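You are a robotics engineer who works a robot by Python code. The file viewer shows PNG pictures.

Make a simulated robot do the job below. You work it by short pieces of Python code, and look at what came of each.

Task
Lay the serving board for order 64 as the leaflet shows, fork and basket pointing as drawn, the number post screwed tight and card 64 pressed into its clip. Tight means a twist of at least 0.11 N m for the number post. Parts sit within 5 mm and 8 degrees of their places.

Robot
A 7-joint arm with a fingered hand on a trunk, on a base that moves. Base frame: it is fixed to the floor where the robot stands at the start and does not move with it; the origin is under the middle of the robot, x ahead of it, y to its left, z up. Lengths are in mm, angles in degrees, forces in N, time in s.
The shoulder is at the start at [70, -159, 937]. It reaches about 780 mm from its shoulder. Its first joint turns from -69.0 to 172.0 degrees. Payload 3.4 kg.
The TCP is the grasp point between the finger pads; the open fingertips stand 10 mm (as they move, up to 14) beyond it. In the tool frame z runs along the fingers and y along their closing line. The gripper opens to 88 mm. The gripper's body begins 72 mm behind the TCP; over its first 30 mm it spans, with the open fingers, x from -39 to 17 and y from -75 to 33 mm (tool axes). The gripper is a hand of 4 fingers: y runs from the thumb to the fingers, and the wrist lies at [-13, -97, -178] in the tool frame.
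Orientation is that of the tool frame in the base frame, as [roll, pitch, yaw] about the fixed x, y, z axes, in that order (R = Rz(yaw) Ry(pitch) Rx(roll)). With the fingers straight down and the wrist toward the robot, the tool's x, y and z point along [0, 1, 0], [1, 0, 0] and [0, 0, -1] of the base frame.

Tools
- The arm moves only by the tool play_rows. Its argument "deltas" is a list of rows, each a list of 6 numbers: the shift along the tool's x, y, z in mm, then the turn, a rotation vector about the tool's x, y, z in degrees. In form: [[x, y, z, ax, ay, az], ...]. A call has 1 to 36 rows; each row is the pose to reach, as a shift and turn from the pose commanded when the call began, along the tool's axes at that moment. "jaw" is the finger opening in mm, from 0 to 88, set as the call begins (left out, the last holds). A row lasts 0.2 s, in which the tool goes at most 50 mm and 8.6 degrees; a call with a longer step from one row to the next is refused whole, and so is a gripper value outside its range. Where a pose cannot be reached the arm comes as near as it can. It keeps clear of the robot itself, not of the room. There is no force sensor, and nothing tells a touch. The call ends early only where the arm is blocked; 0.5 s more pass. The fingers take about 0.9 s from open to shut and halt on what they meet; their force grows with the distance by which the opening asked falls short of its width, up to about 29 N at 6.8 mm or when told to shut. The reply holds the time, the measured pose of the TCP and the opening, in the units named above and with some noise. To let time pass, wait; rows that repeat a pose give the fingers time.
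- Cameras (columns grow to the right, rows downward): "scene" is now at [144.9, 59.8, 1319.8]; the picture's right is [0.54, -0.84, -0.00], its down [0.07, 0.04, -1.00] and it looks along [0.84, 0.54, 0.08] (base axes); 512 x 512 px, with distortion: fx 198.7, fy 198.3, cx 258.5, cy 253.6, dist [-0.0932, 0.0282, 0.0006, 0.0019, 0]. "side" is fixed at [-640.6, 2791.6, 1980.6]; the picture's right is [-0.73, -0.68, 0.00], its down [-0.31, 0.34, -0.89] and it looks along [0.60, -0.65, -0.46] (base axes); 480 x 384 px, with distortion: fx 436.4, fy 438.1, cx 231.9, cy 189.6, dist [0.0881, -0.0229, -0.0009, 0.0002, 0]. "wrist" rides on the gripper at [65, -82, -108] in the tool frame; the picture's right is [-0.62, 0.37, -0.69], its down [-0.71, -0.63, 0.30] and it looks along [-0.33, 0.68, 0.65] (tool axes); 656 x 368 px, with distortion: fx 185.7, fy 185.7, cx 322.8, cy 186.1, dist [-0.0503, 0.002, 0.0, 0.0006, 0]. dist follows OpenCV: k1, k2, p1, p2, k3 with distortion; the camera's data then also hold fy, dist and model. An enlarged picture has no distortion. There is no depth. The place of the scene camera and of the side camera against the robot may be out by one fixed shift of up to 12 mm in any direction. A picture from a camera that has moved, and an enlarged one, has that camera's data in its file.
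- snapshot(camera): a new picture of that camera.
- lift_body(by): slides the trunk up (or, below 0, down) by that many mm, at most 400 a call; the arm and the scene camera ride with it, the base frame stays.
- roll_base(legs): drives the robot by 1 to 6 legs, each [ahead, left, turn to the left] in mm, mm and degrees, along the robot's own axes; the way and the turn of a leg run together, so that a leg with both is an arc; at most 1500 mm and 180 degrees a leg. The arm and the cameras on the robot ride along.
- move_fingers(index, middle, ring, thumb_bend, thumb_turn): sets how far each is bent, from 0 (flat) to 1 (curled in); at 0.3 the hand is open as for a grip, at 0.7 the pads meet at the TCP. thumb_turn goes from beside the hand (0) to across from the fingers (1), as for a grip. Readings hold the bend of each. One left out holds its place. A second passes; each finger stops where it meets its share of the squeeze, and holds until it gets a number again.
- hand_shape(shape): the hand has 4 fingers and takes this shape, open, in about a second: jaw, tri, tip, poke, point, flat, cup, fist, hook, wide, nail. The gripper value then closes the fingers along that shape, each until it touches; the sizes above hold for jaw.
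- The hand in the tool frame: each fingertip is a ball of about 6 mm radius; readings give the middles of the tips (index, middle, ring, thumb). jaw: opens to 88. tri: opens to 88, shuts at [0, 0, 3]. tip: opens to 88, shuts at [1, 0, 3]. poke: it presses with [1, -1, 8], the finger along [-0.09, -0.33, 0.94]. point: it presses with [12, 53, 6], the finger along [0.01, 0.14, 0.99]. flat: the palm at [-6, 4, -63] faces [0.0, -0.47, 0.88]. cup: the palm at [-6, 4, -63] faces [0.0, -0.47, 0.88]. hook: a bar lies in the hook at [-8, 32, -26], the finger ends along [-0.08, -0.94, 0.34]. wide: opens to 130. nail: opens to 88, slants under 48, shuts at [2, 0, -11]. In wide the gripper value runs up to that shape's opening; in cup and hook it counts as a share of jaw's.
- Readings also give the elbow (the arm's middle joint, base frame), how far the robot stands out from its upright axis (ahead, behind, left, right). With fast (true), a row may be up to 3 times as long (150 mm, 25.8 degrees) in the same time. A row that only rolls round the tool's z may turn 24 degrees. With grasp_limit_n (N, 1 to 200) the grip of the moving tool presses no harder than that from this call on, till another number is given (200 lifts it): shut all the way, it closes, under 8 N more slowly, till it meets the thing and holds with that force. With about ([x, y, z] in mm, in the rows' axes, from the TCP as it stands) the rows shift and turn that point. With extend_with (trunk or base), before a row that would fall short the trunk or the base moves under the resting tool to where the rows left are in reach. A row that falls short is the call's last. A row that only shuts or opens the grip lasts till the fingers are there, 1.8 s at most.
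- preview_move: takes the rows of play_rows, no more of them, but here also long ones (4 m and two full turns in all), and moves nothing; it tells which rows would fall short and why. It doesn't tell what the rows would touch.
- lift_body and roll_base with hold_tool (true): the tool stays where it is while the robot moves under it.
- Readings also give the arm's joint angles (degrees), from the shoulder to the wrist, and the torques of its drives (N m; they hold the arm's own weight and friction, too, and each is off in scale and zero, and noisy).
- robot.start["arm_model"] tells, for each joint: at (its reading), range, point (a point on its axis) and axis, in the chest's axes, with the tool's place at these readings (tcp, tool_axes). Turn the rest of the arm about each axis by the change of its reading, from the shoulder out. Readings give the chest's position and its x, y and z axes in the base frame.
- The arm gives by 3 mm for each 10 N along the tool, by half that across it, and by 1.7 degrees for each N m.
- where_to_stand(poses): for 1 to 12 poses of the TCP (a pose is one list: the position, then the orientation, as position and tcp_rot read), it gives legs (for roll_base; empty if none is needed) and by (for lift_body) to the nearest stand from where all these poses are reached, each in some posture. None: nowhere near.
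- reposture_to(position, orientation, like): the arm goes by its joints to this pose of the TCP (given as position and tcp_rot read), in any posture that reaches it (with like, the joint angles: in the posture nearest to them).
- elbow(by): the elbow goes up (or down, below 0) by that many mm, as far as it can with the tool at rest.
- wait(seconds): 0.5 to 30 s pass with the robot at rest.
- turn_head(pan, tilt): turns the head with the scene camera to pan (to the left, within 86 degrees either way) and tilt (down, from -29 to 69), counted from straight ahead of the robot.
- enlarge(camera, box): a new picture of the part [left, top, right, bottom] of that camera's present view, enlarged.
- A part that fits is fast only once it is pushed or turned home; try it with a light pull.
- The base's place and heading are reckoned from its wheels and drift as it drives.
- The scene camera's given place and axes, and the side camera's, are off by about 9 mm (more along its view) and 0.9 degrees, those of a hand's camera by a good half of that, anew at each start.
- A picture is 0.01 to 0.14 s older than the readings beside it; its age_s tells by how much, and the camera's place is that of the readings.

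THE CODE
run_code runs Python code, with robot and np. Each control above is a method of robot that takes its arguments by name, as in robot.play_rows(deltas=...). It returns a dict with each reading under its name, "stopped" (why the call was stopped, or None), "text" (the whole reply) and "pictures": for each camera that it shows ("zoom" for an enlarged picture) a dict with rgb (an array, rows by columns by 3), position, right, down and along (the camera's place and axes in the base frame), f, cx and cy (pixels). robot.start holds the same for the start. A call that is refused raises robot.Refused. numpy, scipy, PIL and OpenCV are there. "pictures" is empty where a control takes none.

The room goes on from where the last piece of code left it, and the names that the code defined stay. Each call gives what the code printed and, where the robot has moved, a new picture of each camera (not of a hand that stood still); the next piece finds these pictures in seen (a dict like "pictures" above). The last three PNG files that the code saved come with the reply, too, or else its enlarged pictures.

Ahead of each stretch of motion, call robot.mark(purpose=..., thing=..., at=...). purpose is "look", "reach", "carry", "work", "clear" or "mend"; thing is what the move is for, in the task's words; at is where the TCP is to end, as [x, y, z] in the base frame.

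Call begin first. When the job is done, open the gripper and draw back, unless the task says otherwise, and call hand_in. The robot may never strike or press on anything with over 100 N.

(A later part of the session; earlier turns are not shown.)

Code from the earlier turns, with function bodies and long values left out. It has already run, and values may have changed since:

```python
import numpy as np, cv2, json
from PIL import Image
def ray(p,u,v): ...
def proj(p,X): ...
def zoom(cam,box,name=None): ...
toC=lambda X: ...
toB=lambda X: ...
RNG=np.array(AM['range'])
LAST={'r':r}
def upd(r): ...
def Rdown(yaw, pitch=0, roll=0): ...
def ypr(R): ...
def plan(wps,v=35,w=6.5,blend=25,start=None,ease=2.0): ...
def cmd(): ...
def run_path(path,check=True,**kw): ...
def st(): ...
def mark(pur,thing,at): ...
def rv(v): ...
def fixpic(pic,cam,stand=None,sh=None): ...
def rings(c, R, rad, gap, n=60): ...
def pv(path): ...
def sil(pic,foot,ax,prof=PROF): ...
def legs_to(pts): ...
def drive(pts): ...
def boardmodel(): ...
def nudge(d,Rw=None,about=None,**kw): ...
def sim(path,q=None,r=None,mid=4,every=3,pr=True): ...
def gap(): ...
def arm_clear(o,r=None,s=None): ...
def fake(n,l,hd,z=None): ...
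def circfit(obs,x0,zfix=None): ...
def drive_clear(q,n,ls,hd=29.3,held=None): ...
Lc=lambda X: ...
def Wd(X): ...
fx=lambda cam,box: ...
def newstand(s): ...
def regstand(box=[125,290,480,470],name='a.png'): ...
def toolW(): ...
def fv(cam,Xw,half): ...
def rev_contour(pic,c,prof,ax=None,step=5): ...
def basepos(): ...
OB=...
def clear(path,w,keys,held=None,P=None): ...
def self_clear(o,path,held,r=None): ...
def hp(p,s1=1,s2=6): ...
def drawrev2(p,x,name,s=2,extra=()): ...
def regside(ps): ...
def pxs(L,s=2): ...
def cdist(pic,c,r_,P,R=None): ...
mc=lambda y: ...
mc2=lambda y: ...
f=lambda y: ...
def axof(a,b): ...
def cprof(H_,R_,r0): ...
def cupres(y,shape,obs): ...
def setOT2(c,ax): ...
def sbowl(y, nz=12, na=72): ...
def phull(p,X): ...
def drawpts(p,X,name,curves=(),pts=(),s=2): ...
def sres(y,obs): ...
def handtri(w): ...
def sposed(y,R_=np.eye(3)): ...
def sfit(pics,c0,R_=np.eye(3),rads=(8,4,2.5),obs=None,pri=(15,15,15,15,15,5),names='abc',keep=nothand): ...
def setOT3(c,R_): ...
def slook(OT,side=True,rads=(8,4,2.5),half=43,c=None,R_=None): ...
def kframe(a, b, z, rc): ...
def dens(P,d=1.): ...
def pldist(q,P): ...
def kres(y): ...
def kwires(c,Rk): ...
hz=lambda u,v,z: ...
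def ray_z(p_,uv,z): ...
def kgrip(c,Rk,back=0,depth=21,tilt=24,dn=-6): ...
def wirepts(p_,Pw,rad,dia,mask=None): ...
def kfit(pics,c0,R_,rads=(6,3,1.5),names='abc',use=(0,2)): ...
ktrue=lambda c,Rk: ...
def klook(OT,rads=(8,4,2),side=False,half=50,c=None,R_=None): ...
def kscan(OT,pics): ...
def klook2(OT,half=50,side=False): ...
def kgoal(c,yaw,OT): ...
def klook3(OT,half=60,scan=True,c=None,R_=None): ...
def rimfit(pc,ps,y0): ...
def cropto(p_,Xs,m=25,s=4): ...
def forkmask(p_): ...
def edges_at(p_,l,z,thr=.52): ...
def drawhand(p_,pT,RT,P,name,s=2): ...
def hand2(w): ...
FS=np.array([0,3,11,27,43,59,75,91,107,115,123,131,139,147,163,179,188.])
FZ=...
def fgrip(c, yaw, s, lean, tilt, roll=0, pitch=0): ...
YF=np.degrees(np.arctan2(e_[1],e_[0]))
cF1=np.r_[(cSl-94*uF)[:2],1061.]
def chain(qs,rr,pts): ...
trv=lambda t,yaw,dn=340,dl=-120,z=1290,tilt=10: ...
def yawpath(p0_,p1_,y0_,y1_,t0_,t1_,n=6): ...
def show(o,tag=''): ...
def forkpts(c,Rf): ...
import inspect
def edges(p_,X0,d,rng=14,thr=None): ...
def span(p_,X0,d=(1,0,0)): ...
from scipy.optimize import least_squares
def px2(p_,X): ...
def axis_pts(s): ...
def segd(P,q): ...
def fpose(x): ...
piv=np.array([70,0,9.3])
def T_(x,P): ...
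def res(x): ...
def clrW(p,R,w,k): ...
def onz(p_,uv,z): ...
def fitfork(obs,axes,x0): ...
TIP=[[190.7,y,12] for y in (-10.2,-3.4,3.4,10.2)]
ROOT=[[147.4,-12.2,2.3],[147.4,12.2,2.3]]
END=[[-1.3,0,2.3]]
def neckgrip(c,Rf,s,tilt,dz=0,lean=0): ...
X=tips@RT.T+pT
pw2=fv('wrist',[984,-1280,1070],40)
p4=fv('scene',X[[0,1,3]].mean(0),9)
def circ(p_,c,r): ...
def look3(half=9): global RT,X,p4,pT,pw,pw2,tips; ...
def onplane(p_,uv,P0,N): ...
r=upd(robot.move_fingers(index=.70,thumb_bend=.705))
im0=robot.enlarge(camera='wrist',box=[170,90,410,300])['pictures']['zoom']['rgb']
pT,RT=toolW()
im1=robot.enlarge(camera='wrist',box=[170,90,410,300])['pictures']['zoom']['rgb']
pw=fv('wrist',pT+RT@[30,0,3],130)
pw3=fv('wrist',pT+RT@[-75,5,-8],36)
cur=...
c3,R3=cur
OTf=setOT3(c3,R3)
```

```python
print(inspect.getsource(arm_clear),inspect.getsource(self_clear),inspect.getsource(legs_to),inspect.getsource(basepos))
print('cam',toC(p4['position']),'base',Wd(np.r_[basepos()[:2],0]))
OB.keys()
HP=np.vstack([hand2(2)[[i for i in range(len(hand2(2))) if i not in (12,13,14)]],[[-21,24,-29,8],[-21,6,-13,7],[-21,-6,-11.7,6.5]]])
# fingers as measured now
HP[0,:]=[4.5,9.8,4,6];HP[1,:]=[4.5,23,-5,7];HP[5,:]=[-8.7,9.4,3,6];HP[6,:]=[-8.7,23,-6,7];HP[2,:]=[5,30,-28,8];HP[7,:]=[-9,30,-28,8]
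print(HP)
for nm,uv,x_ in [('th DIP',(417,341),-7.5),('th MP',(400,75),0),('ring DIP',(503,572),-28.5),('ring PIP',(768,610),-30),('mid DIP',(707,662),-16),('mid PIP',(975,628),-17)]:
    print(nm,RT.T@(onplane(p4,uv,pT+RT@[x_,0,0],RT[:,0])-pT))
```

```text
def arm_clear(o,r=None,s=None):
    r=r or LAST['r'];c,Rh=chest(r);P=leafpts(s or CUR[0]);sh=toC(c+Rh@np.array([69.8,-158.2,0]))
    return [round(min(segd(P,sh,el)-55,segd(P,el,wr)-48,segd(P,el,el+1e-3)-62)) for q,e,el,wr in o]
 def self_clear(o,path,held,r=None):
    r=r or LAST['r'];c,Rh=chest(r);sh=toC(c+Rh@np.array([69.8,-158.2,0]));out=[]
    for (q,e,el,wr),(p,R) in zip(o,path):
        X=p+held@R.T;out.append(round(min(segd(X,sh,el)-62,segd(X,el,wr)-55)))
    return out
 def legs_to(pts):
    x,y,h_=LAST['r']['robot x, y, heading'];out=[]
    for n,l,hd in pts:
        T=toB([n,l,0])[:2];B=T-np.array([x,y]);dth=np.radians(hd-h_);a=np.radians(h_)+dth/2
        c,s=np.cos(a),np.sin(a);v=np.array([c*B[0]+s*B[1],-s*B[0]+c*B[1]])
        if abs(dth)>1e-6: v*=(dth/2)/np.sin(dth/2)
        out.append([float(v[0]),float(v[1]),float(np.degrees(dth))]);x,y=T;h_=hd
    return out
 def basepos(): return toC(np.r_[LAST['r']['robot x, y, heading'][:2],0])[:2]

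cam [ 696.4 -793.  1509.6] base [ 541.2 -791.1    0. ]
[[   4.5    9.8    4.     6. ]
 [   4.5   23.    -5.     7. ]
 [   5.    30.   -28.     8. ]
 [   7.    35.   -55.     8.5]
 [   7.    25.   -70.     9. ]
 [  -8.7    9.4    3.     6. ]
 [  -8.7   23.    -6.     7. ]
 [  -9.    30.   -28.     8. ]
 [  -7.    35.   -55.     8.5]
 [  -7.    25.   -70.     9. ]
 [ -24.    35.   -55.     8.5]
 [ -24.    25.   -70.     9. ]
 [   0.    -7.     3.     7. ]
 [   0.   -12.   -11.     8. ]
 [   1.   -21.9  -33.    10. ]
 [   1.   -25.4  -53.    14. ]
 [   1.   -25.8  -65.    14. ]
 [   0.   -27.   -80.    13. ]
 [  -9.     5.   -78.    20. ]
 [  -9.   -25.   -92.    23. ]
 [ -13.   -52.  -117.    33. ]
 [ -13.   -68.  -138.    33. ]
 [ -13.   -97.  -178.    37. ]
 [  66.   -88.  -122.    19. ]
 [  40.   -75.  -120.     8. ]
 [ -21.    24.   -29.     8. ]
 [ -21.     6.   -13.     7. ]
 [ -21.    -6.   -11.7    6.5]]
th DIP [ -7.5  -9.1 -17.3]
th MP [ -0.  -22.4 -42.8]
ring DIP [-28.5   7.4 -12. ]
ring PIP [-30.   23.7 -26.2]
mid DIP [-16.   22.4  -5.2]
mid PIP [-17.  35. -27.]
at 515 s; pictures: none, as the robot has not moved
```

```python
import types
seg2=segd
def fitfork(obs,axes,x0):
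    def res(x):
        r=[]
        for p_,P,uv in obs: r+=list((px2(p_,T_(x,P))-np.array(uv,float)).ravel())
        for p_,sr,qs in axes:
            A=px2(p_,T_(x,axis_pts(np.linspace(*sr,60))))
            r+=[seg2(A,np.array(q,float)) for q in qs]
        return np.array(r)
    s_=least_squares(res,x0);print(s_.x,np.round(s_.fun));x=s_.x
    c_,R_=fpose(x);return x,(c_-R_@piv,R_)
def segd(P,a,b):
    d=b-a;t=np.clip((P-a)@d/(d@d),0,1);return np.linalg.norm(P-a-t[:,None]*d,axis=1).min()
mine=set('g_ dR_ path2 g pT RT tips pw ps p_ R_ r gn pa edges span X px2 axis_pts fpose piv T_ res s_ xF c_ onz cN RN KP A dF un yw pit d Rw pn Rn q_ err cur TIP ROOT END cC hw c3 R3 p4 circ pM RM a_ xh tg nk onplane tine axl HP o s n_ pp tl X0 dv dz Rf Rh roll nm uv x_'.split())
import dis
def gl(c):
    o={i.argval for i in dis.get_instructions(c) if i.opname=='LOAD_GLOBAL'}
    for k in c.co_consts:
        if isinstance(k,types.CodeType): o|=gl(k)
    return o
for k,f in list(globals().items()):
    if isinstance(f,types.FunctionType) and f.__globals__ is globals():
        c=gl(f.__code__)&mine
        if c: print(k,c)
HP=np.array([[4.5,9.8,4,6],[4.5,23,-5,7],[5,35,-27,8],[7,35,-55,8.5],[7,25,-70,9],[-8.7,9.4,3,6],[-8.7,23,-5,7],[-9,35,-27,8],[-7,35,-55,8.5],[-24,35,-55,8.5],[-24,25,-70,9],[-22,24,-26,8],[-21,7,-12,7],[-21,-6,-11.7,6.5],
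 [.7,-2.5,1.6,7],[0,-9.5,-17,8],[1,-16,-30,9],[1,-23,-44,12],[1,-25.4,-53,14],[1,-25.8,-65,14],[0,-27,-80,13],[-9,5,-78,20],[-9,-25,-92,23],[-13,-52,-117,33],[-13,-68,-138,33],[-13,-97,-178,37],[66,-88,-122,19],[40,-75,-120,8]],float)
def placeW(tilt,pitch,dz,dn=0,dl=0,OT=None):
    OT=OT or OTf
    Rf=rv([0,0,YF])@rv([0,pitch,0])@rv([tilt+22.2,0,0]);c=cF1+[-0.7,0,0]+rv([0,0,YF])@[150+dn,dl,1.3+dz]-Rf@[150,0,1.3]
    Rh=Rf@OT[1].T;return c-Rh@OT[0],Rh,c,Rf
for tl in (8,12,16,20):
  for pt,dz in ((0,12),(4,9),(8,7)):
    p_,R_,c_,Rf=placeW(tl,pt,dz);Y=p_+HP[:,:3]@R_.T
    db=np.linalg.norm(Y[:,None]-OB['big'][None],axis=2).min(1)-HP[:,3];dl_=np.linalg.norm(Y[:,None]-OB['leaf'][None],axis=2).min(1)-HP[:,3]
    F=forkpts(c_,Rf)
    print(tl,pt,dz,'ypr',ypr(R_),'TCP',p_,'bowl',db.min().round(1),db.argmin(),'leaf',dl_.min().round(),'low',(Y[:,2]-HP[:,3])[[0,1,5,6,14]],'l',Y[[5,6],1],'fork low',F[:,2].min().round(1),'end z',F[0,2].round(1))
```

```text
rings {'circ'}
res {'ps', 'pw', 'axis_pts', 'px2', 'T_'}
postlines {'circ'}
sil {'circ'}
sdist {'circ'}
fitpost {'edges'}
fitgen {'edges'}
meas_side {'edges'}
gap {'edges'}
circfit {'onz'}
T_ {'fpose', 'piv'}
rev_contour {'circ'}
revcloud {'circ'}
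hh {'circ'}
cdist {'circ'}
sfit {'circ'}
drawhand {'circ'}
span {'edges'}
fitfork {'piv', 'fpose', 'axis_pts', 'px2', 'T_'}
look3 {'tips', 'pw', 'RT', 'p4', 'X', 'pT', 'cur'}
8 0 12 ypr [-92.3   7.9   6.5] TCP [1048.9 -451.8 1079.9] bowl -2.9 18 leaf 51.0 low [1069.1 1075.1 1068.7 1073.7 1071.7] l [-460.2 -474.7] fork low 1068.0 end z 1076.2
8 4 9 ypr [-92.8   7.7   2.5] TCP [1049.4 -451.7 1080.7] bowl -3.4 18 leaf 54.0 low [1069.6 1075.8 1070.1 1075.2 1072.5] l [-460.2 -474.7] fork low 1065.2 end z 1083.6
8 8 7 ypr [-93.4   7.3  -1.5] TCP [1050.2 -451.7 1082.4] bowl -3.8 18 leaf 56.0 low [1071.1 1077.3 1072.5 1077.7 1074.2] l [-460.2 -474.7] fork low 1062.7 end z 1092.0
12 0 12 ypr [-92.3  11.9   6.3] TCP [1048.9 -452.1 1080. ] bowl 0.6 18 leaf 49.0 low [1068.5 1073.6 1068.2 1072.1 1072. ] l [-460.2 -475.1] fork low 1067.3 end z 1076.3
12 4 9 ypr [-93.2  11.6   2.2] TCP [1049.4 -452.1 1080.8] bowl 0.3 18 leaf 51.0 low [1069.  1074.2 1069.6 1073.7 1072.7] l [-460.2 -475.1] fork low 1064.5 end z 1083.7
12 8 7 ypr [-94.   11.3  -1.9] TCP [1050.2 -452.1 1082.5] bowl 0.2 18 leaf 53.0 low [1070.5 1075.8 1072.  1076.2 1074.4] l [-460.2 -475.1] fork low 1061.9 end z 1092.1
16 0 12 ypr [-92.4  15.9   6. ] TCP [1048.9 -452.5 1080. ] bowl 4.7 18 leaf 48.0 low [1068.  1071.9 1067.7 1070.6 1072.2] l [-460.2 -475.4] fork low 1066.6 end z 1076.3
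16 4 9 ypr [-93.5  15.6   1.9] TCP [1049.4 -452.5 1080.8] bowl 4.5 18 leaf 50.0 low [1068.5 1072.6 1069.1 1072.2 1073. ] l [-460.2 -475.4] fork low 1063.8 end z 1083.8
16 8 7 ypr [-94.6  15.2  -2.3] TCP [1050.2 -452.5 1082.6] bowl 4.5 18 leaf 52.0 low [1070.  1074.2 1071.5 1074.7 1074.6] l [-460.1 -475.3] fork low 1061.2 end z 1092.2
20 0 12 ypr [-92.5  19.9   5.7] TCP [1048.9 -452.9 1080. ] bowl 9.0 18 leaf 47.0 low [1067.4 1070.3 1067.2 1069.1 1072.5] l [-460.1 -475.6] fork low 1065.9 end z 1076.4
20 4 9 ypr [-93.9  19.6   1.5] TCP [1049.4 -452.9 1080.8] bowl 8.8 18 leaf 48.0 low [1067.9 1070.9 1068.6 1070.6 1073.2] l [-460.1 -475.5] fork low 1063.1 end z 1083.8
20 8 7 ypr [-95.3  19.2  -2.7] TCP [1050.2 -452.9 1082.6] bowl 8.9 18 leaf 51.0 low [1069.4 1072.5 1071.1 1073.1 1074.9] l [-460.1 -475.5] fork low 1060.6 end z 1092.2
at 515 s; pictures: none, as the robot has not moved
```

```python
FH=(forkpts(np.zeros(3),np.eye(3))[::4]@OTf[1].T+OTf[0])
def handR(yaw,tilt,lean): return rv([0,0,yaw+90])@rv([0,-lean,0])@Rdown(-90,-tilt)
print(ypr(handR(-92,5,8)))
b=basepos();print(b)
tp=(np.array([b[0]+325,b[1]-170,1215]),handR(-95,2,9))
p_,R_=cmd()
wps=[(p_+[-12,8,45],handR(-148,-3,7)),(np.array([885,-1100,1195]),handR(-122,0,9)),tp]
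pa=plan(wps,v=22,w=4,start=cmd(),ease=3);print(len(pa),pv(pa[:36])[:100]);o=sim(pa,pr=False);show(o);print(arm_clear(o))
clear(pa,2,['leaf'],held=FH,P=HP);print(self_clear(o,pa,FH))
print('fork pitch',[round(np.degrees(np.arcsin(-(R@OTf[1])[2,0]))) for p,R in pa])
qT=o[-1][0]
print(drive_clear(qT,b[0],np.arange(b[1],-200,30),held=FH))
for l in (-230,-270,-310,-350,-390):
    bl=Lc([540,l,0]);rr=fake(bl[0],bl[1],29.3)
    t0=(tp[0]+np.r_[bl[:2]-b,0],tp[1])
    pre=(Lc([990,-451,1086]),handR(-90.5,2,9));pl=(Lc([1049,-452,1080]),handR(-90.5,17,9))
    pb=plan([(Lc([950,-452,1130]),pre[1]),pre,pl],v=20,w=4,start=t0);o2=sim(pb,q=qT,r=rr,pr=False);show(o2,str(l));print(min(arm_clear(o2,rr)),o2[-1][2].round())
```

```text
[-91.3   5.    8. ]
[ 524.  -766.3]
21 would fall short: row 12 (row 12: joint 1, 6 at its end (1 is at the shoulder); short by 11.0 mm and
 n 21 end [165.   4.  20. 105. -37. -90. 121.] err [0, 0, 0, 0, 0, 0, 0, 0, 0, 0, 18, 34, 47, 59, 70, 80, 87, 97, 105, 102, 102] margin [  5.   3. 121.  34. 125.  25.  39.]
[171, 170, 169, 164, 154, 142, 129, 119, 114, 113, 102, 89, 73, 59, 48, 43, 51, 45, 43, 61, 63]
leaf [217, 211, 202, 189, 171, 155, 142, 132, 127, 127, 130, 119, 105, 96, 92, 95, 83, 65, 55, 53, 52]
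[143, 143, 143, 143, 143, 143, 143, 143, 143, 143, 140, 137, 132, 129, 126, 118, 110, 100, 93, 88, 87]
fork pitch [5, 4, 2, 0, 0, 0, -1, -1, -1, -1, -2, -2, -2, -2, -2, -2, -2, -2, -2, -2, -2]
(array([61, -5]), array([ 697.6, -394.2, 1474.3]), array([ 949.5, -291.9, 1363.4]))
-230 n 16 end [139.  44.  38. 104. -81. -78. 137.] err [101, 93, 84, 0, 0, 0, 0, 0, 0, 0, 0, 0, 0, 0, 0, 0] margin [  5.  29. 106.  14.  80.  14.  17.]
69 [ 755. -543. 1358.]
-270 n 15 end [143.  30.  30. 104. -70. -69. 140.] err [101, 92, 81, 71, 59, 0, 0, 0, 0, 0, 0, 0, 0, 0, 0] margin [  5.  17. 116.  18.  92.  25.  19.]
71 [ 765. -532. 1396.]
-310 n 15 end [139.  28.  37. 103. -70. -73. 145.] err [101, 91, 0, 0, 0, 0, 0, 0, 0, 0, 0, 0, 0, 0, 0] margin [  5.  28. 102.  16.  92.  15.  14.]
67 [ 780. -557. 1390.]
-350 n 16 end [140.  19.  36. 101. -64. -70. 147.] err [101, 92, 0, 0, 0, 0, 0, 0, 0, 0, 0, 0, 0, 0, 0, 0] margin [  5.  28. 101.  16.  99.  16.  12.]
67 [ 788. -557. 1403.]
-390 n 17 end [140.  11.  36.  98. -58. -68. 147.] err [102, 93, 0, 0, 0, 0, 0, 0, 0, 0, 0, 0, 0, 0, 0, 0, 0] margin [  5.  28.  99.  17. 105.  15.  11.]
67 [ 793. -558. 1409.]
at 515 s; pictures: scene, wrist, side
```

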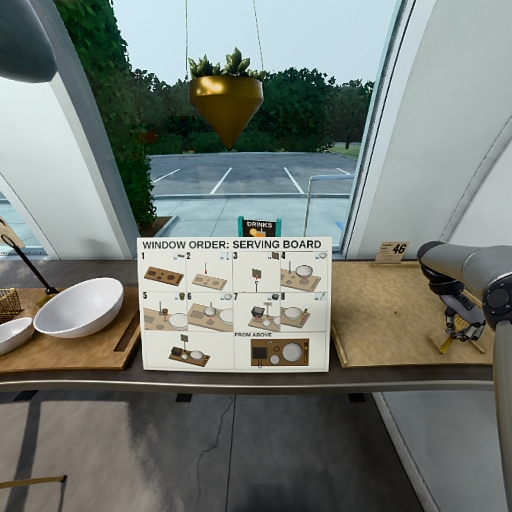

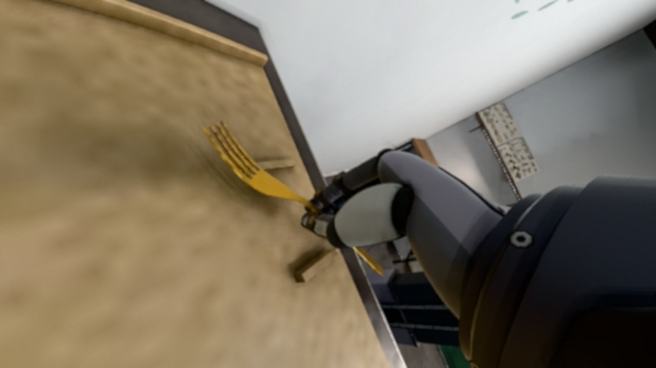

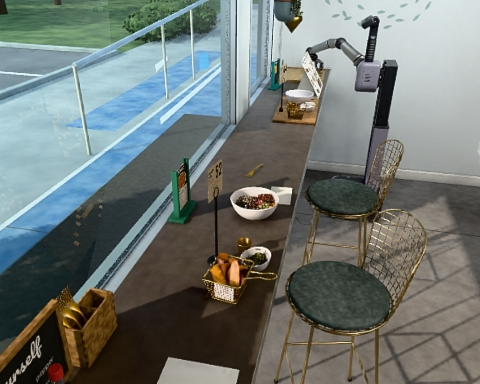

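```python
res_=[]
p_,R_=cmd()
for dn in (380,410,440):
  for dl in (-200,-280,-360):
    for z in (1140,1180):
      for yaw,tl in ((-95,4),(-115,0),(-95,12)):
        tp=(np.array([b[0]+dn,b[1]+dl,z]),handR(yaw,tl,9))
        pa=plan([(p_+[-12,8,40],handR(-148,-3,7)),tp],v=40,w=8,start=cmd());o=sim(pa,pr=False)
        Q=np.array([a[0] for a in o]);m=np.minimum(Q-RNG[:,0],RNG[:,1]-Q).min(0);e=max(a[1] for a in o)
        if e<1: print(dn,dl,z,yaw,tl,Q[-1].round(),m.round())
```

```text
380 -360 1140 -95 4 [167. -15. -31. 125. -16. -32.  85.] [  3.   8. 115.  19. 117.  26.  38.]
380 -360 1140 -115 0 [167.  -2. -19. 119. -40. -54. 126.] [  3.  21. 127.  25. 119.  26.  37.]
380 -360 1140 -95 12 [167. -11. -35. 123.  -4. -34.  70.] [  3.  12. 112.  21. 119.  26.  38.]
380 -360 1180 -95 4 [168. -21. -36. 121.  -4. -38.  71.] [  2.   2. 111.  23. 118.  26.  38.]
380 -360 1180 -115 0 [167. -13. -26. 115. -25. -55. 109.] [  3.  10. 121.  29. 121.  26.  38.]
380 -360 1180 -95 12 [168. -17. -39. 119.   5. -42.  60.] [  2.   6. 108.  25. 120.  26.  38.]
410 -200 1140 -115 0 [165.  -8.   8. 113. -31. -71. 142.] [  5.  15. 129.  31. 124.  26.  30.]
410 -200 1180 -115 0 [168.   1.  13. 109. -37. -81. 145.] [  2.  16. 128.  35. 124.  26.  27.]
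410 -280 1140 -115 0 [165.  -3.  -4. 114. -38. -65. 136.] [  5.  20. 129.  30. 124.  26.  36.]
410 -280 1140 -95 12 [168. -20. -23. 122.   0. -40.  80.] [  2.   3. 124.  22. 122.  26.  38.]
410 -280 1180 -115 0 [167. -16. -13. 111. -22. -64. 119.] [  3.   7. 128.  33. 124.  26.  37.]
410 -360 1140 -95 4 [168.  -4. -24. 119. -34. -39. 102.] [  2.  19. 123.  25. 115.  26.  38.]
410 -360 1140 -115 0 [164.   3. -15. 112. -44. -59. 129.] [  6.  26. 128.  32. 120.  26.  38.]
410 -360 1140 -95 12 [168.  -2. -28. 117. -20. -38.  86.] [  2.  21. 119.  27. 118.  26.  38.]
410 -360 1180 -95 4 [168. -13. -30. 115. -16. -42.  84.] [  2.  10. 117.  29. 117.  26.  38.]
410 -360 1180 -115 0 [168.   3. -15. 108. -42. -65. 123.] [  2.  26. 128.  36. 121.  26.  38.]
410 -360 1180 -95 12 [167. -10. -34. 113.  -5. -44.  71.] [  3.  13. 113.  31. 120.  26.  38.]
440 -200 1140 -95 4 [167.  -1.   9. 115. -41. -60. 131.] [  3.  21. 129.  29. 123.  26.  37.]
440 -200 1140 -115 0 [160.  -8.   7. 105. -31. -72. 141.] [ 10.  15. 129.  39. 124.  26.  31.]
440 -200 1140 -95 12 [168.  11.  11. 116. -46. -61. 132.] [  2.  26. 129.  28. 118.  26.  38.]
440 -200 1180 -115 0 [164.  -8.   6. 102. -30. -78. 137.] [  6.  15. 129.  42. 124.  26.  35.]
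440 -280 1140 -95 4 [168.   3.  -3. 116. -46. -54. 123.] [  2.  26. 129.  28. 118.  26.  38.]
440 -280 1140 -115 0 [160.  -2.  -3. 107. -38. -67. 135.] [ 10.  21. 129.  37. 124.  26.  36.]
440 -280 1140 -95 12 [168.  -4. -13. 115. -25. -45. 103.] [  2.  19. 128.  29. 122.  26.  38.]
440 -280 1180 -95 4 [168. -18. -17. 112. -15. -50.  95.] [  2.   5. 129.  32. 121.  26.  38.]
440 -280 1180 -115 0 [164.  -2.  -4. 103. -36. -72. 130.] [  6.  21. 129.  41. 124.  26.  37.]
440 -280 1180 -95 12 [168. -16. -21. 111.  -5. -49.  84.] [  2.   7. 126.  33. 123.  26.  38.]
440 -360 1140 -95 4 [167.   9. -15. 112. -50. -49. 114.] [  3.  32. 128.  32. 113.  26.  38.]
440 -360 1140 -115 0 [159.   5. -13. 104. -43. -62. 128.] [ 11.  28. 128.  40. 120.  26.  38.]
440 -360 1140 -95 12 [167.   9. -19. 110. -37. -45. 100.] [  3.  32. 128.  34. 118.  26.  38.]
440 -360 1180 -95 4 [168.  -1. -21. 108. -33. -48.  98.] [  2.  22. 126.  36. 116.  26.  38.]
440 -360 1180 -115 0 [163.   4. -13. 101. -42. -68. 123.] [  7.  27. 128.  43. 122.  26.  38.]
440 -360 1180 -95 12 [167.  -0. -25. 106. -20. -48.  85.] [  3.  23. 122.  38. 120.  26.  38.]
at 515 s; pictures: none, as the robot has not moved
```

```python
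tp=(np.array([b[0]+430,b[1]-335,1150]),handR(-120,0,9))
p_,R_=cmd()
pa=plan([(p_+[-3,15,30],handR(-146,-3,6)),tp],v=20,w=3.5,start=cmd(),ease=3);print(len(pa),pv(pa)[:100]);o=sim(pa,pr=False);show(o);print(min(arm_clear(o)))
clear(pa,2,['leaf'],held=FH,P=HP);print('fork pitch',[round(np.degrees(np.arcsin(-(R@OTf[1])[2,0]))) for p,R in pa])
qT=o[-1][0]
for n_,l_ in [(541,-791),(480,-775),(400,-750),(400,-650),(400,-450),(400,-300),(400,-200)]:
    bl=Lc([n_,l_,0]);print(n_,l_,drive_clear(qT,bl[0],[bl[1]],held=FH)[0])
for n_,l in ((400,-200),(400,-260),(400,-320),(430,-200),(430,-260)):
    bl=Lc([n_,l,0]);rr=fake(bl[0],bl[1],29.3)
    t0=(tp[0]+np.r_[bl[:2]-b,0],tp[1])
    pre=(Lc([990,-451,1086]),handR(-90.5,2,9));pl=(Lc([1049,-452,1080]),handR(-90.5,17,9))
    pb=plan([(Lc([850,-470,1135]),handR(-98,1,9)),(Lc([930,-452,1110]),pre[1]),pre,pl],v=20,w=4,start=t0);o2=sim(pb,q=qT,r=rr,pr=False);show(o2,str((n_,l)));print(min(arm_clear(o2,rr)),o2[-1][2].round())
    clear(pb,2,['leaf','big'],held=FH,P=HP)
```

```text
13 every row is in reach
 n 13 end [160.  -2. -13. 105. -35. -65. 129.] err 0 margin [ 10.  21. 128.  39. 125.  26.  39.]
55
leaf [216, 207, 193, 174, 156, 138, 121, 105, 92, 80, 73, 70, 69]
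fork pitch [5, 4, 2, 1, 1, 0, 0, 0, -1, -1, -2, -2, -2]
541 -791 [48 51]
480 -775 [85 86]
400 -750 [146 110]
400 -650 [145  81]
400 -450 [147  53]
400 -300 [148  54]
400 -200 [174  54]
(400, -200) n 19 end [124.  10.   7.  53. -35. -64. 100.] err 0 margin [  7.  18. 133.  32. 122.  51.  44.]
75 [ 701. -378. 1340.]
leaf [55, 50, 44, 37, 31, 33, 38, 45, 54, 50, 39, 32, 31, 30, 29, 33, 38, 44, 47]
big [155, 148, 139, 128, 110, 93, 76, 60, 47, 36, 28, 27, 21, 10, 4, 2, 3, 5, 5]
(400, -260) n 20 end [124.   6.  13.  54. -38. -67. 108.] err 0 margin [  6.  15. 133.  32. 121.  48.  44.]
75 [ 703. -415. 1342.]
leaf [55, 51, 46, 40, 34, 28, 30, 38, 46, 54, 49, 38, 32, 30, 30, 29, 33, 38, 45, 47]
big [187, 175, 160, 148, 137, 117, 95, 76, 60, 46, 35, 28, 27, 20, 10, 4, 2, 3, 5, 5]
(400, -320) n 23 end [122.   2.  20.  52. -41. -71. 114.] err 0 margin [  6.  13. 127.  34. 119.  44.  37.]
75 [ 708. -451. 1335.]
leaf [56, 53, 49, 46, 42, 38, 34, 30, 26, 30, 38, 46, 54, 49, 38, 32, 30, 30, 29, 33, 38, 45, 47]
big [228, 215, 199, 183, 169, 156, 145, 135, 114, 94, 76, 60, 46, 35, 28, 27, 20, 10, 4, 2, 3, 5, 5]
(430, -200) n 19 end [131.  11.   5.  67. -36. -59. 104.] err 0 margin [  2.  17. 133.  25. 122.  51.  44.]
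75 [ 711. -382. 1372.]
leaf [30, 29, 28, 25, 24, 31, 38, 45, 54, 50, 39, 32, 31, 30, 29, 33, 38, 44, 47]
big [145, 139, 133, 121, 106, 91, 76, 60, 47, 36, 28, 27, 21, 10, 4, 2, 3, 5, 5]
(430, -260) n 20 end [130.  10.  16.  68. -44. -64. 115.] err 0 margin [  2.  15. 131.  26. 114.  51.  35.]
75 [ 714. -433. 1370.]
leaf [30, 29, 28, 26, 25, 22, 29, 38, 46, 54, 49, 38, 32, 30, 30, 29, 33, 38, 45, 47]
big [176, 165, 152, 141, 132, 113, 93, 75, 59, 46, 35, 28, 27, 20, 10, 4, 2, 3, 5, 5]
at 515 s; pictures: scene, wrist, side
```

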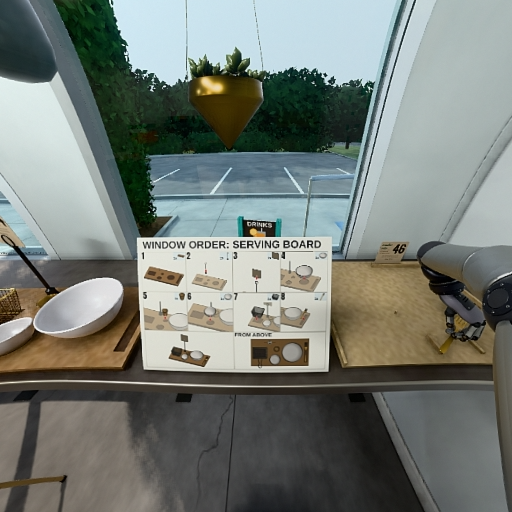

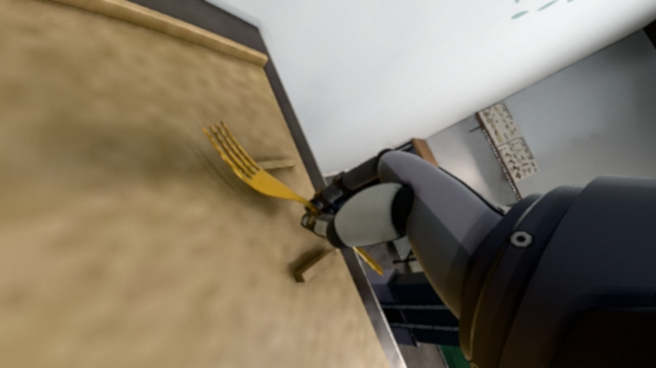

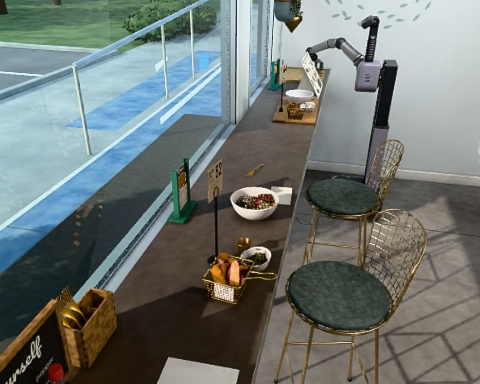

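```python
im0=robot.enlarge(camera='wrist',box=[170,90,410,300])['pictures']['zoom']['rgb']
mark('carry','fork',Lc([1049,-452,1080]))
run_path(pa);st();print(LAST['r']['bend'],LAST['r']['fingertips'])
im1=robot.enlarge(camera='wrist',box=[170,90,410,300])['pictures']['zoom']['rgb']
Image.fromarray(np.hstack([im0,im1])).save('c.png')
pT,RT=toolW();cur=(pT+RT@OTf[0],RT@OTf[1])
pw=fv('wrist',pT+RT@[15,0,3],170);drawpts(pw,None,'a.png',curves=[forkpts(*cur)])
p4=fv('scene',pT,26);drawpts(p4,None,'b.png',curves=[forkpts(*cur)])
```

```text
t 518.3 TCP [  954.5 -1103.6  1149.9] ypr [-120.     0.1    8.7] w 0.1 q [161.4, 10.4, -5.2, 104.5, -48.1, -72.5, 137.5] elbow [ 709.9 -983.5 1460.6] base [ 524.  -766.3] 29.3 trunk 6.0
[0.65, 0.67, 0.77, 0.72, 1.0] [[4.5, 10.3, 4.1], [-8.7, 9.4, 2.9], [-20.8, -6.2, -11.7], [0.7, -2.1, 1.6]]
at 518 s; pictures: scene, wrist, side, c.png, a.png, b.png
```

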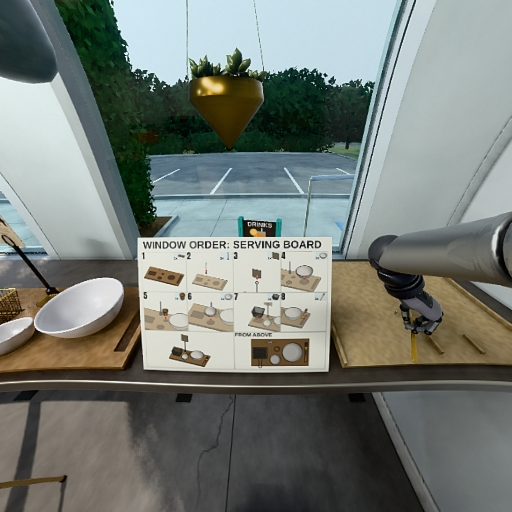

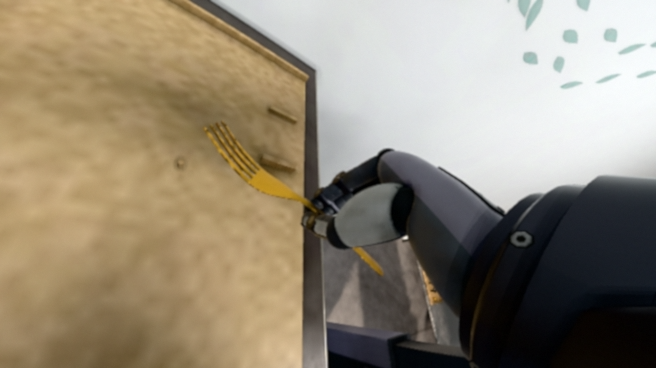

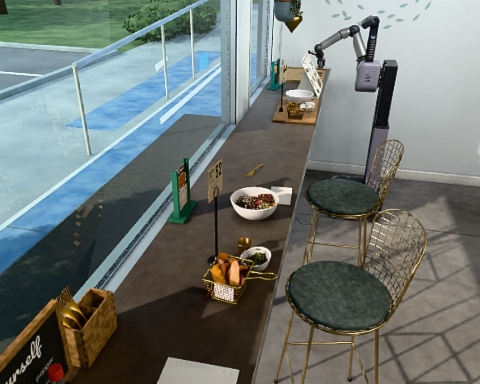

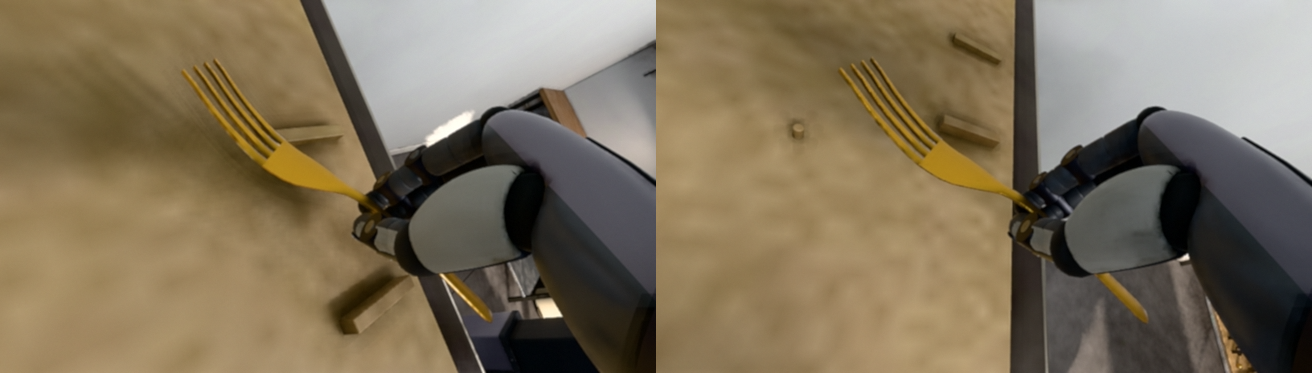

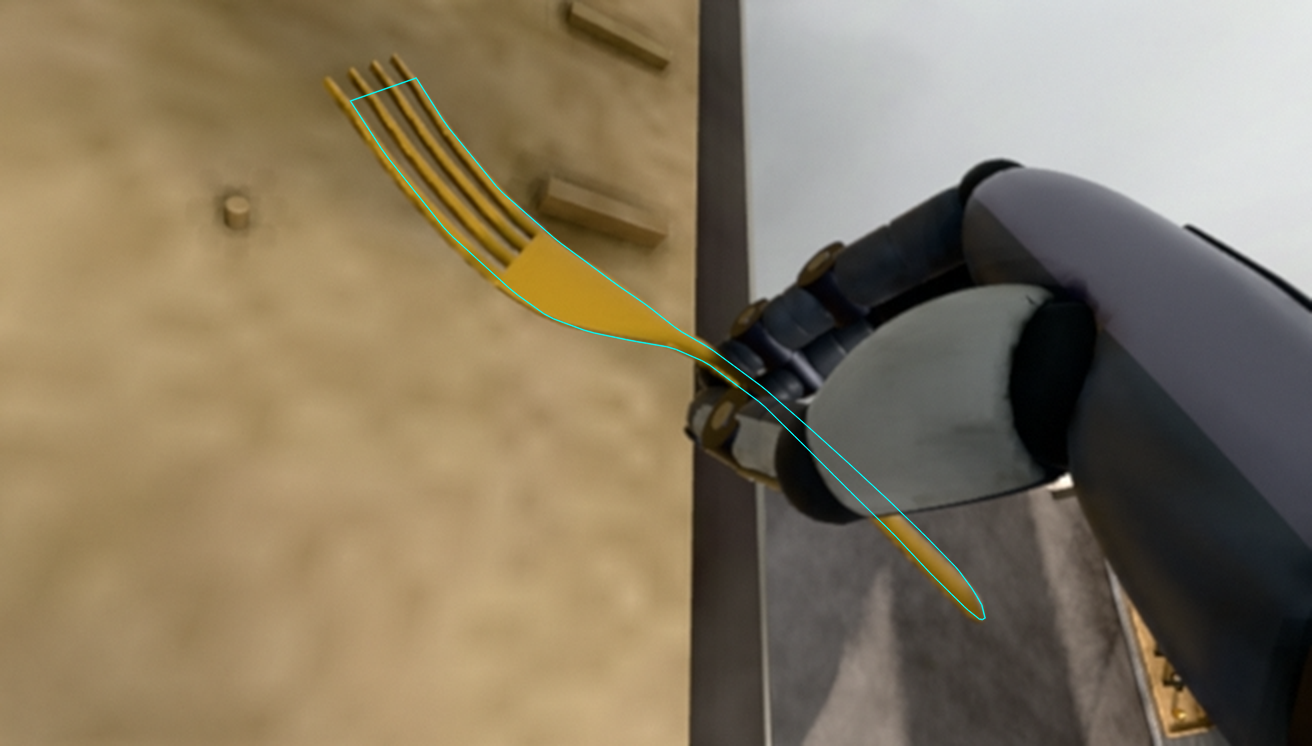

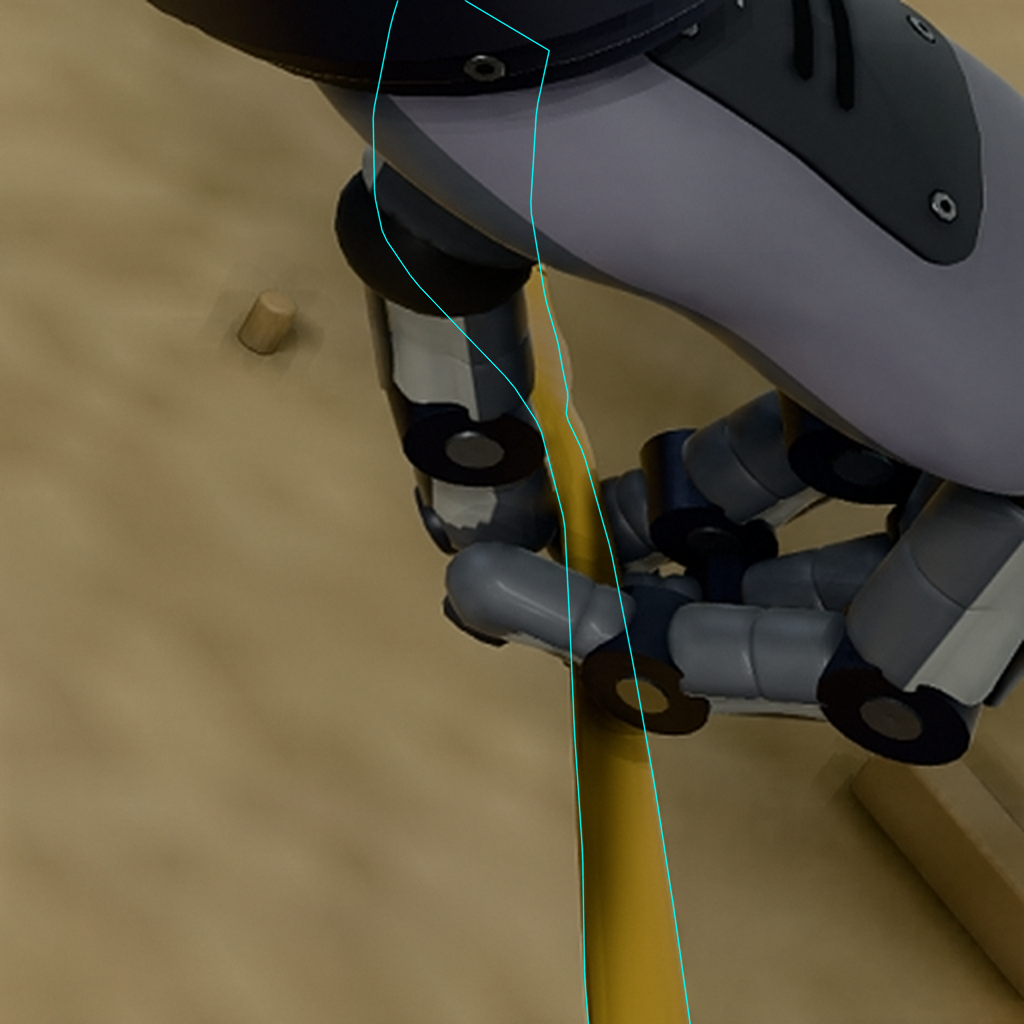

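```python
mark('carry','fork',Lc([1049,-452,1080]))
pts_=[tuple(Lc([400,-740,0])[:2])+(29.3,),tuple(Lc([395,-205,0])[:2])+(29.3,)]
print(legs_to(pts_))
r=drive(pts_);print(r['stopped'],r['bend'])
newstand(14)
im1=robot.enlarge(camera='wrist',box=[170,90,410,300])['pictures']['zoom']['rgb']
Image.fromarray(np.hstack([im0,im1])).save('c.png')
Xb,Nb=boardmodel();uv=proj(fixpic(robot.snapshot(camera='scene')['pictures']['scene'],'scene',14),toB(Xb));print(uv.min(0),uv.max(0))
```

```text
[[-141.15871691039231, 51.356375232918865, 0.0], [-4.145990163915428, 535.0072997310978, 0.0]]
t 522.5 TCP [ 807.9 -510.3 1150.2] ypr [-120.1    0.1    8.7] w 0.1 q [161.5, 10.4, -5.3, 104.6, -48.1, -72.5, 137.5] elbow [ 565.4 -386.8 1463.5] base [ 376.9 -174.5] 29.2 trunk 6.0
[539.0, 259.0, 263.0, 369.0]
None [0.67, 0.68, 0.77, 0.7, 1.0]
[166.4 261.6] [359.9 322. ]
at 523 s; pictures: scene, wrist, side, c.png
```

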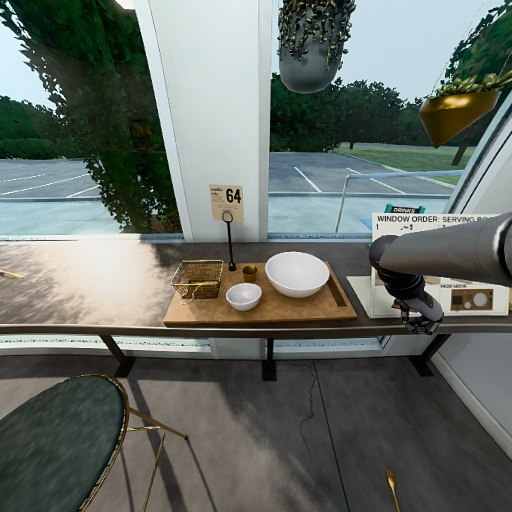

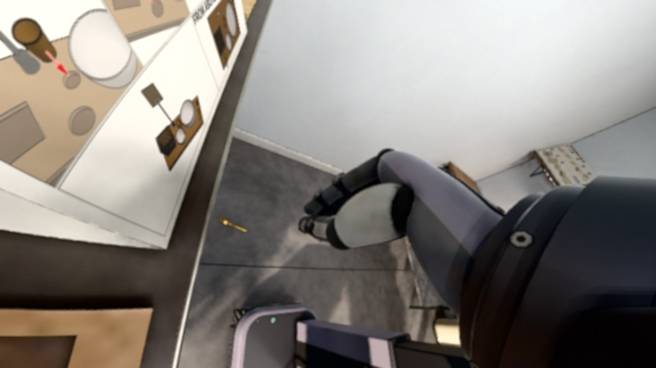

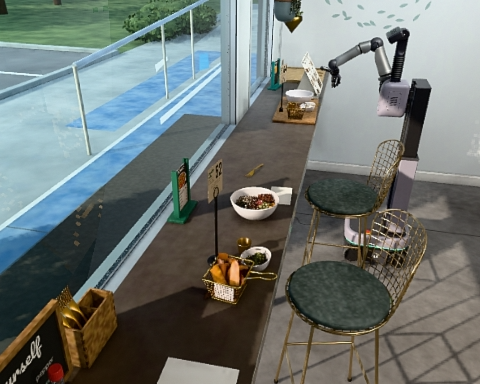

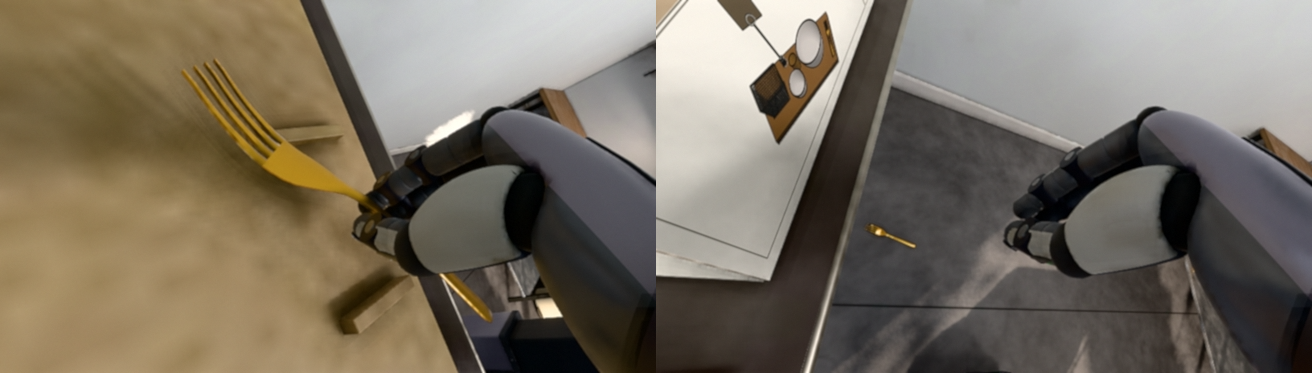

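```python
regstand([150,235,375,345],'a.png')
sc=fixpic(robot.snapshot(camera='scene')['pictures']['scene'],'scene',14)
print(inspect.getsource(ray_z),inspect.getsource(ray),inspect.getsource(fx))
pf=fixpic(zoom('scene',[368,462,417,511]),'scene',14);drawpts(pf,None,'b.png')
pfw=fixpic(zoom('wrist',[198,205,270,245]),'wrist',14);drawpts(pfw,None,'c.png')
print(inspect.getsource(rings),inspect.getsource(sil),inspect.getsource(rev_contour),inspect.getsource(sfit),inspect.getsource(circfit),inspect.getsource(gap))
```

```text
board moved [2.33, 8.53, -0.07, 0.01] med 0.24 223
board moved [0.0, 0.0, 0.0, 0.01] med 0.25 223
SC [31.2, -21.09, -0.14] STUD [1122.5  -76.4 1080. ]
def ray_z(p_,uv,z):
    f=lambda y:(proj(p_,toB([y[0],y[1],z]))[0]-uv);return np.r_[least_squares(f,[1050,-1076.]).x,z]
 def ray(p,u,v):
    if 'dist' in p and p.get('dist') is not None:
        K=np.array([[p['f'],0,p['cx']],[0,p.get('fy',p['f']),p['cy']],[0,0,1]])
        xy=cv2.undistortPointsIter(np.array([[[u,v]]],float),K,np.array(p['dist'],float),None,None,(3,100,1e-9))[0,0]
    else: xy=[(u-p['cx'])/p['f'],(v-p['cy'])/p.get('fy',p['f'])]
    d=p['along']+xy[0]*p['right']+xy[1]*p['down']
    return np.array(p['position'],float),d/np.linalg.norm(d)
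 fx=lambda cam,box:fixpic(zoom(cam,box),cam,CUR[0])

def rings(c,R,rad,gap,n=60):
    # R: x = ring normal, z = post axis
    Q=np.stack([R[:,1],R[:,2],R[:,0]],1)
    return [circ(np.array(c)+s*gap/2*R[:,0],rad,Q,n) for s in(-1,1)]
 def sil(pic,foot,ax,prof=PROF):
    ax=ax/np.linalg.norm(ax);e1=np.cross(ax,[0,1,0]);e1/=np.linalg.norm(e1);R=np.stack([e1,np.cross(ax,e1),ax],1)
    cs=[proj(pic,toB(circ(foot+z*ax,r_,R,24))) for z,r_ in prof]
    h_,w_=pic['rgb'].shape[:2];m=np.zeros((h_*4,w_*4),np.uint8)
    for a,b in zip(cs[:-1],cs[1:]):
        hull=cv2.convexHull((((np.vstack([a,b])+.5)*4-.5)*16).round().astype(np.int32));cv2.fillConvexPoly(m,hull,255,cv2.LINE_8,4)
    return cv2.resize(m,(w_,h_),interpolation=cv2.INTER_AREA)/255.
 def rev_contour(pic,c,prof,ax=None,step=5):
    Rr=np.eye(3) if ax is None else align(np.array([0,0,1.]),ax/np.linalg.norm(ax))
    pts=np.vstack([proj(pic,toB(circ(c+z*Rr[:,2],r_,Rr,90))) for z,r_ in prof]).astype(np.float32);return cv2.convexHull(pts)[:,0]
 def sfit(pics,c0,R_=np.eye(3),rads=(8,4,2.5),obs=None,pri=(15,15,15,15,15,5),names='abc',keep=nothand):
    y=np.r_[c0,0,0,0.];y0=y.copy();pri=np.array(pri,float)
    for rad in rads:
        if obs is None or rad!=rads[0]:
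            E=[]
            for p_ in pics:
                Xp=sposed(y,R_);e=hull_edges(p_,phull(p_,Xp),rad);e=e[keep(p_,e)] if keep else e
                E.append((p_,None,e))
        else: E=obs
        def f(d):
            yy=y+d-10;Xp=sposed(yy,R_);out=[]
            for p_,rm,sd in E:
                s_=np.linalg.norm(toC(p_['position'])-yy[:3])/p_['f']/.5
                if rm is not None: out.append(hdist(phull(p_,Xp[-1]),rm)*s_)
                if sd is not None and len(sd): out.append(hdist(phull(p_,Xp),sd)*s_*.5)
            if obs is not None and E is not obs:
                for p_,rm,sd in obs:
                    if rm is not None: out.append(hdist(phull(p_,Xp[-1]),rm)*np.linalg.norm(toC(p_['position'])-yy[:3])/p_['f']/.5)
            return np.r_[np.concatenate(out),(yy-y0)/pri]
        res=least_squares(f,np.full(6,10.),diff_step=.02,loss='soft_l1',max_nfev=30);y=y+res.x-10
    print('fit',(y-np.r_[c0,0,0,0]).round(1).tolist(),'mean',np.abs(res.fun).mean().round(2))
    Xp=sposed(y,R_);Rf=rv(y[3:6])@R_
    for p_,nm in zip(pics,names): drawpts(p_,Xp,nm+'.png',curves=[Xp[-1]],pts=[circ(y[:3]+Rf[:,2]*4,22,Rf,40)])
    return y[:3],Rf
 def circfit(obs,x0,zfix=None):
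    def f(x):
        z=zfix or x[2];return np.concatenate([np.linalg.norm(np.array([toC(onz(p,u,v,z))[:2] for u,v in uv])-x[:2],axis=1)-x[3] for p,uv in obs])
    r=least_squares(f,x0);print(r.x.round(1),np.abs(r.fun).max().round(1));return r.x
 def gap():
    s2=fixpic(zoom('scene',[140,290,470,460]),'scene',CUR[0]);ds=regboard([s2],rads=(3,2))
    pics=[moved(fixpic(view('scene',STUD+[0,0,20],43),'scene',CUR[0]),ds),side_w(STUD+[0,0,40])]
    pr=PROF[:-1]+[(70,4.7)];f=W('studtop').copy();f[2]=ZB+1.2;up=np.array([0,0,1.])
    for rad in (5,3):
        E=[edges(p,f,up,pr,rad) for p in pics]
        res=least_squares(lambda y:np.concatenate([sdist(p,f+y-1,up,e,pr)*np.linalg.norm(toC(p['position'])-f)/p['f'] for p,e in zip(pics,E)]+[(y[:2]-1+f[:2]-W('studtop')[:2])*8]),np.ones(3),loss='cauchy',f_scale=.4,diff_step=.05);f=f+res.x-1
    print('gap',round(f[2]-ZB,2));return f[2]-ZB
at 523 s; pictures: a.png, b.png, c.png
```

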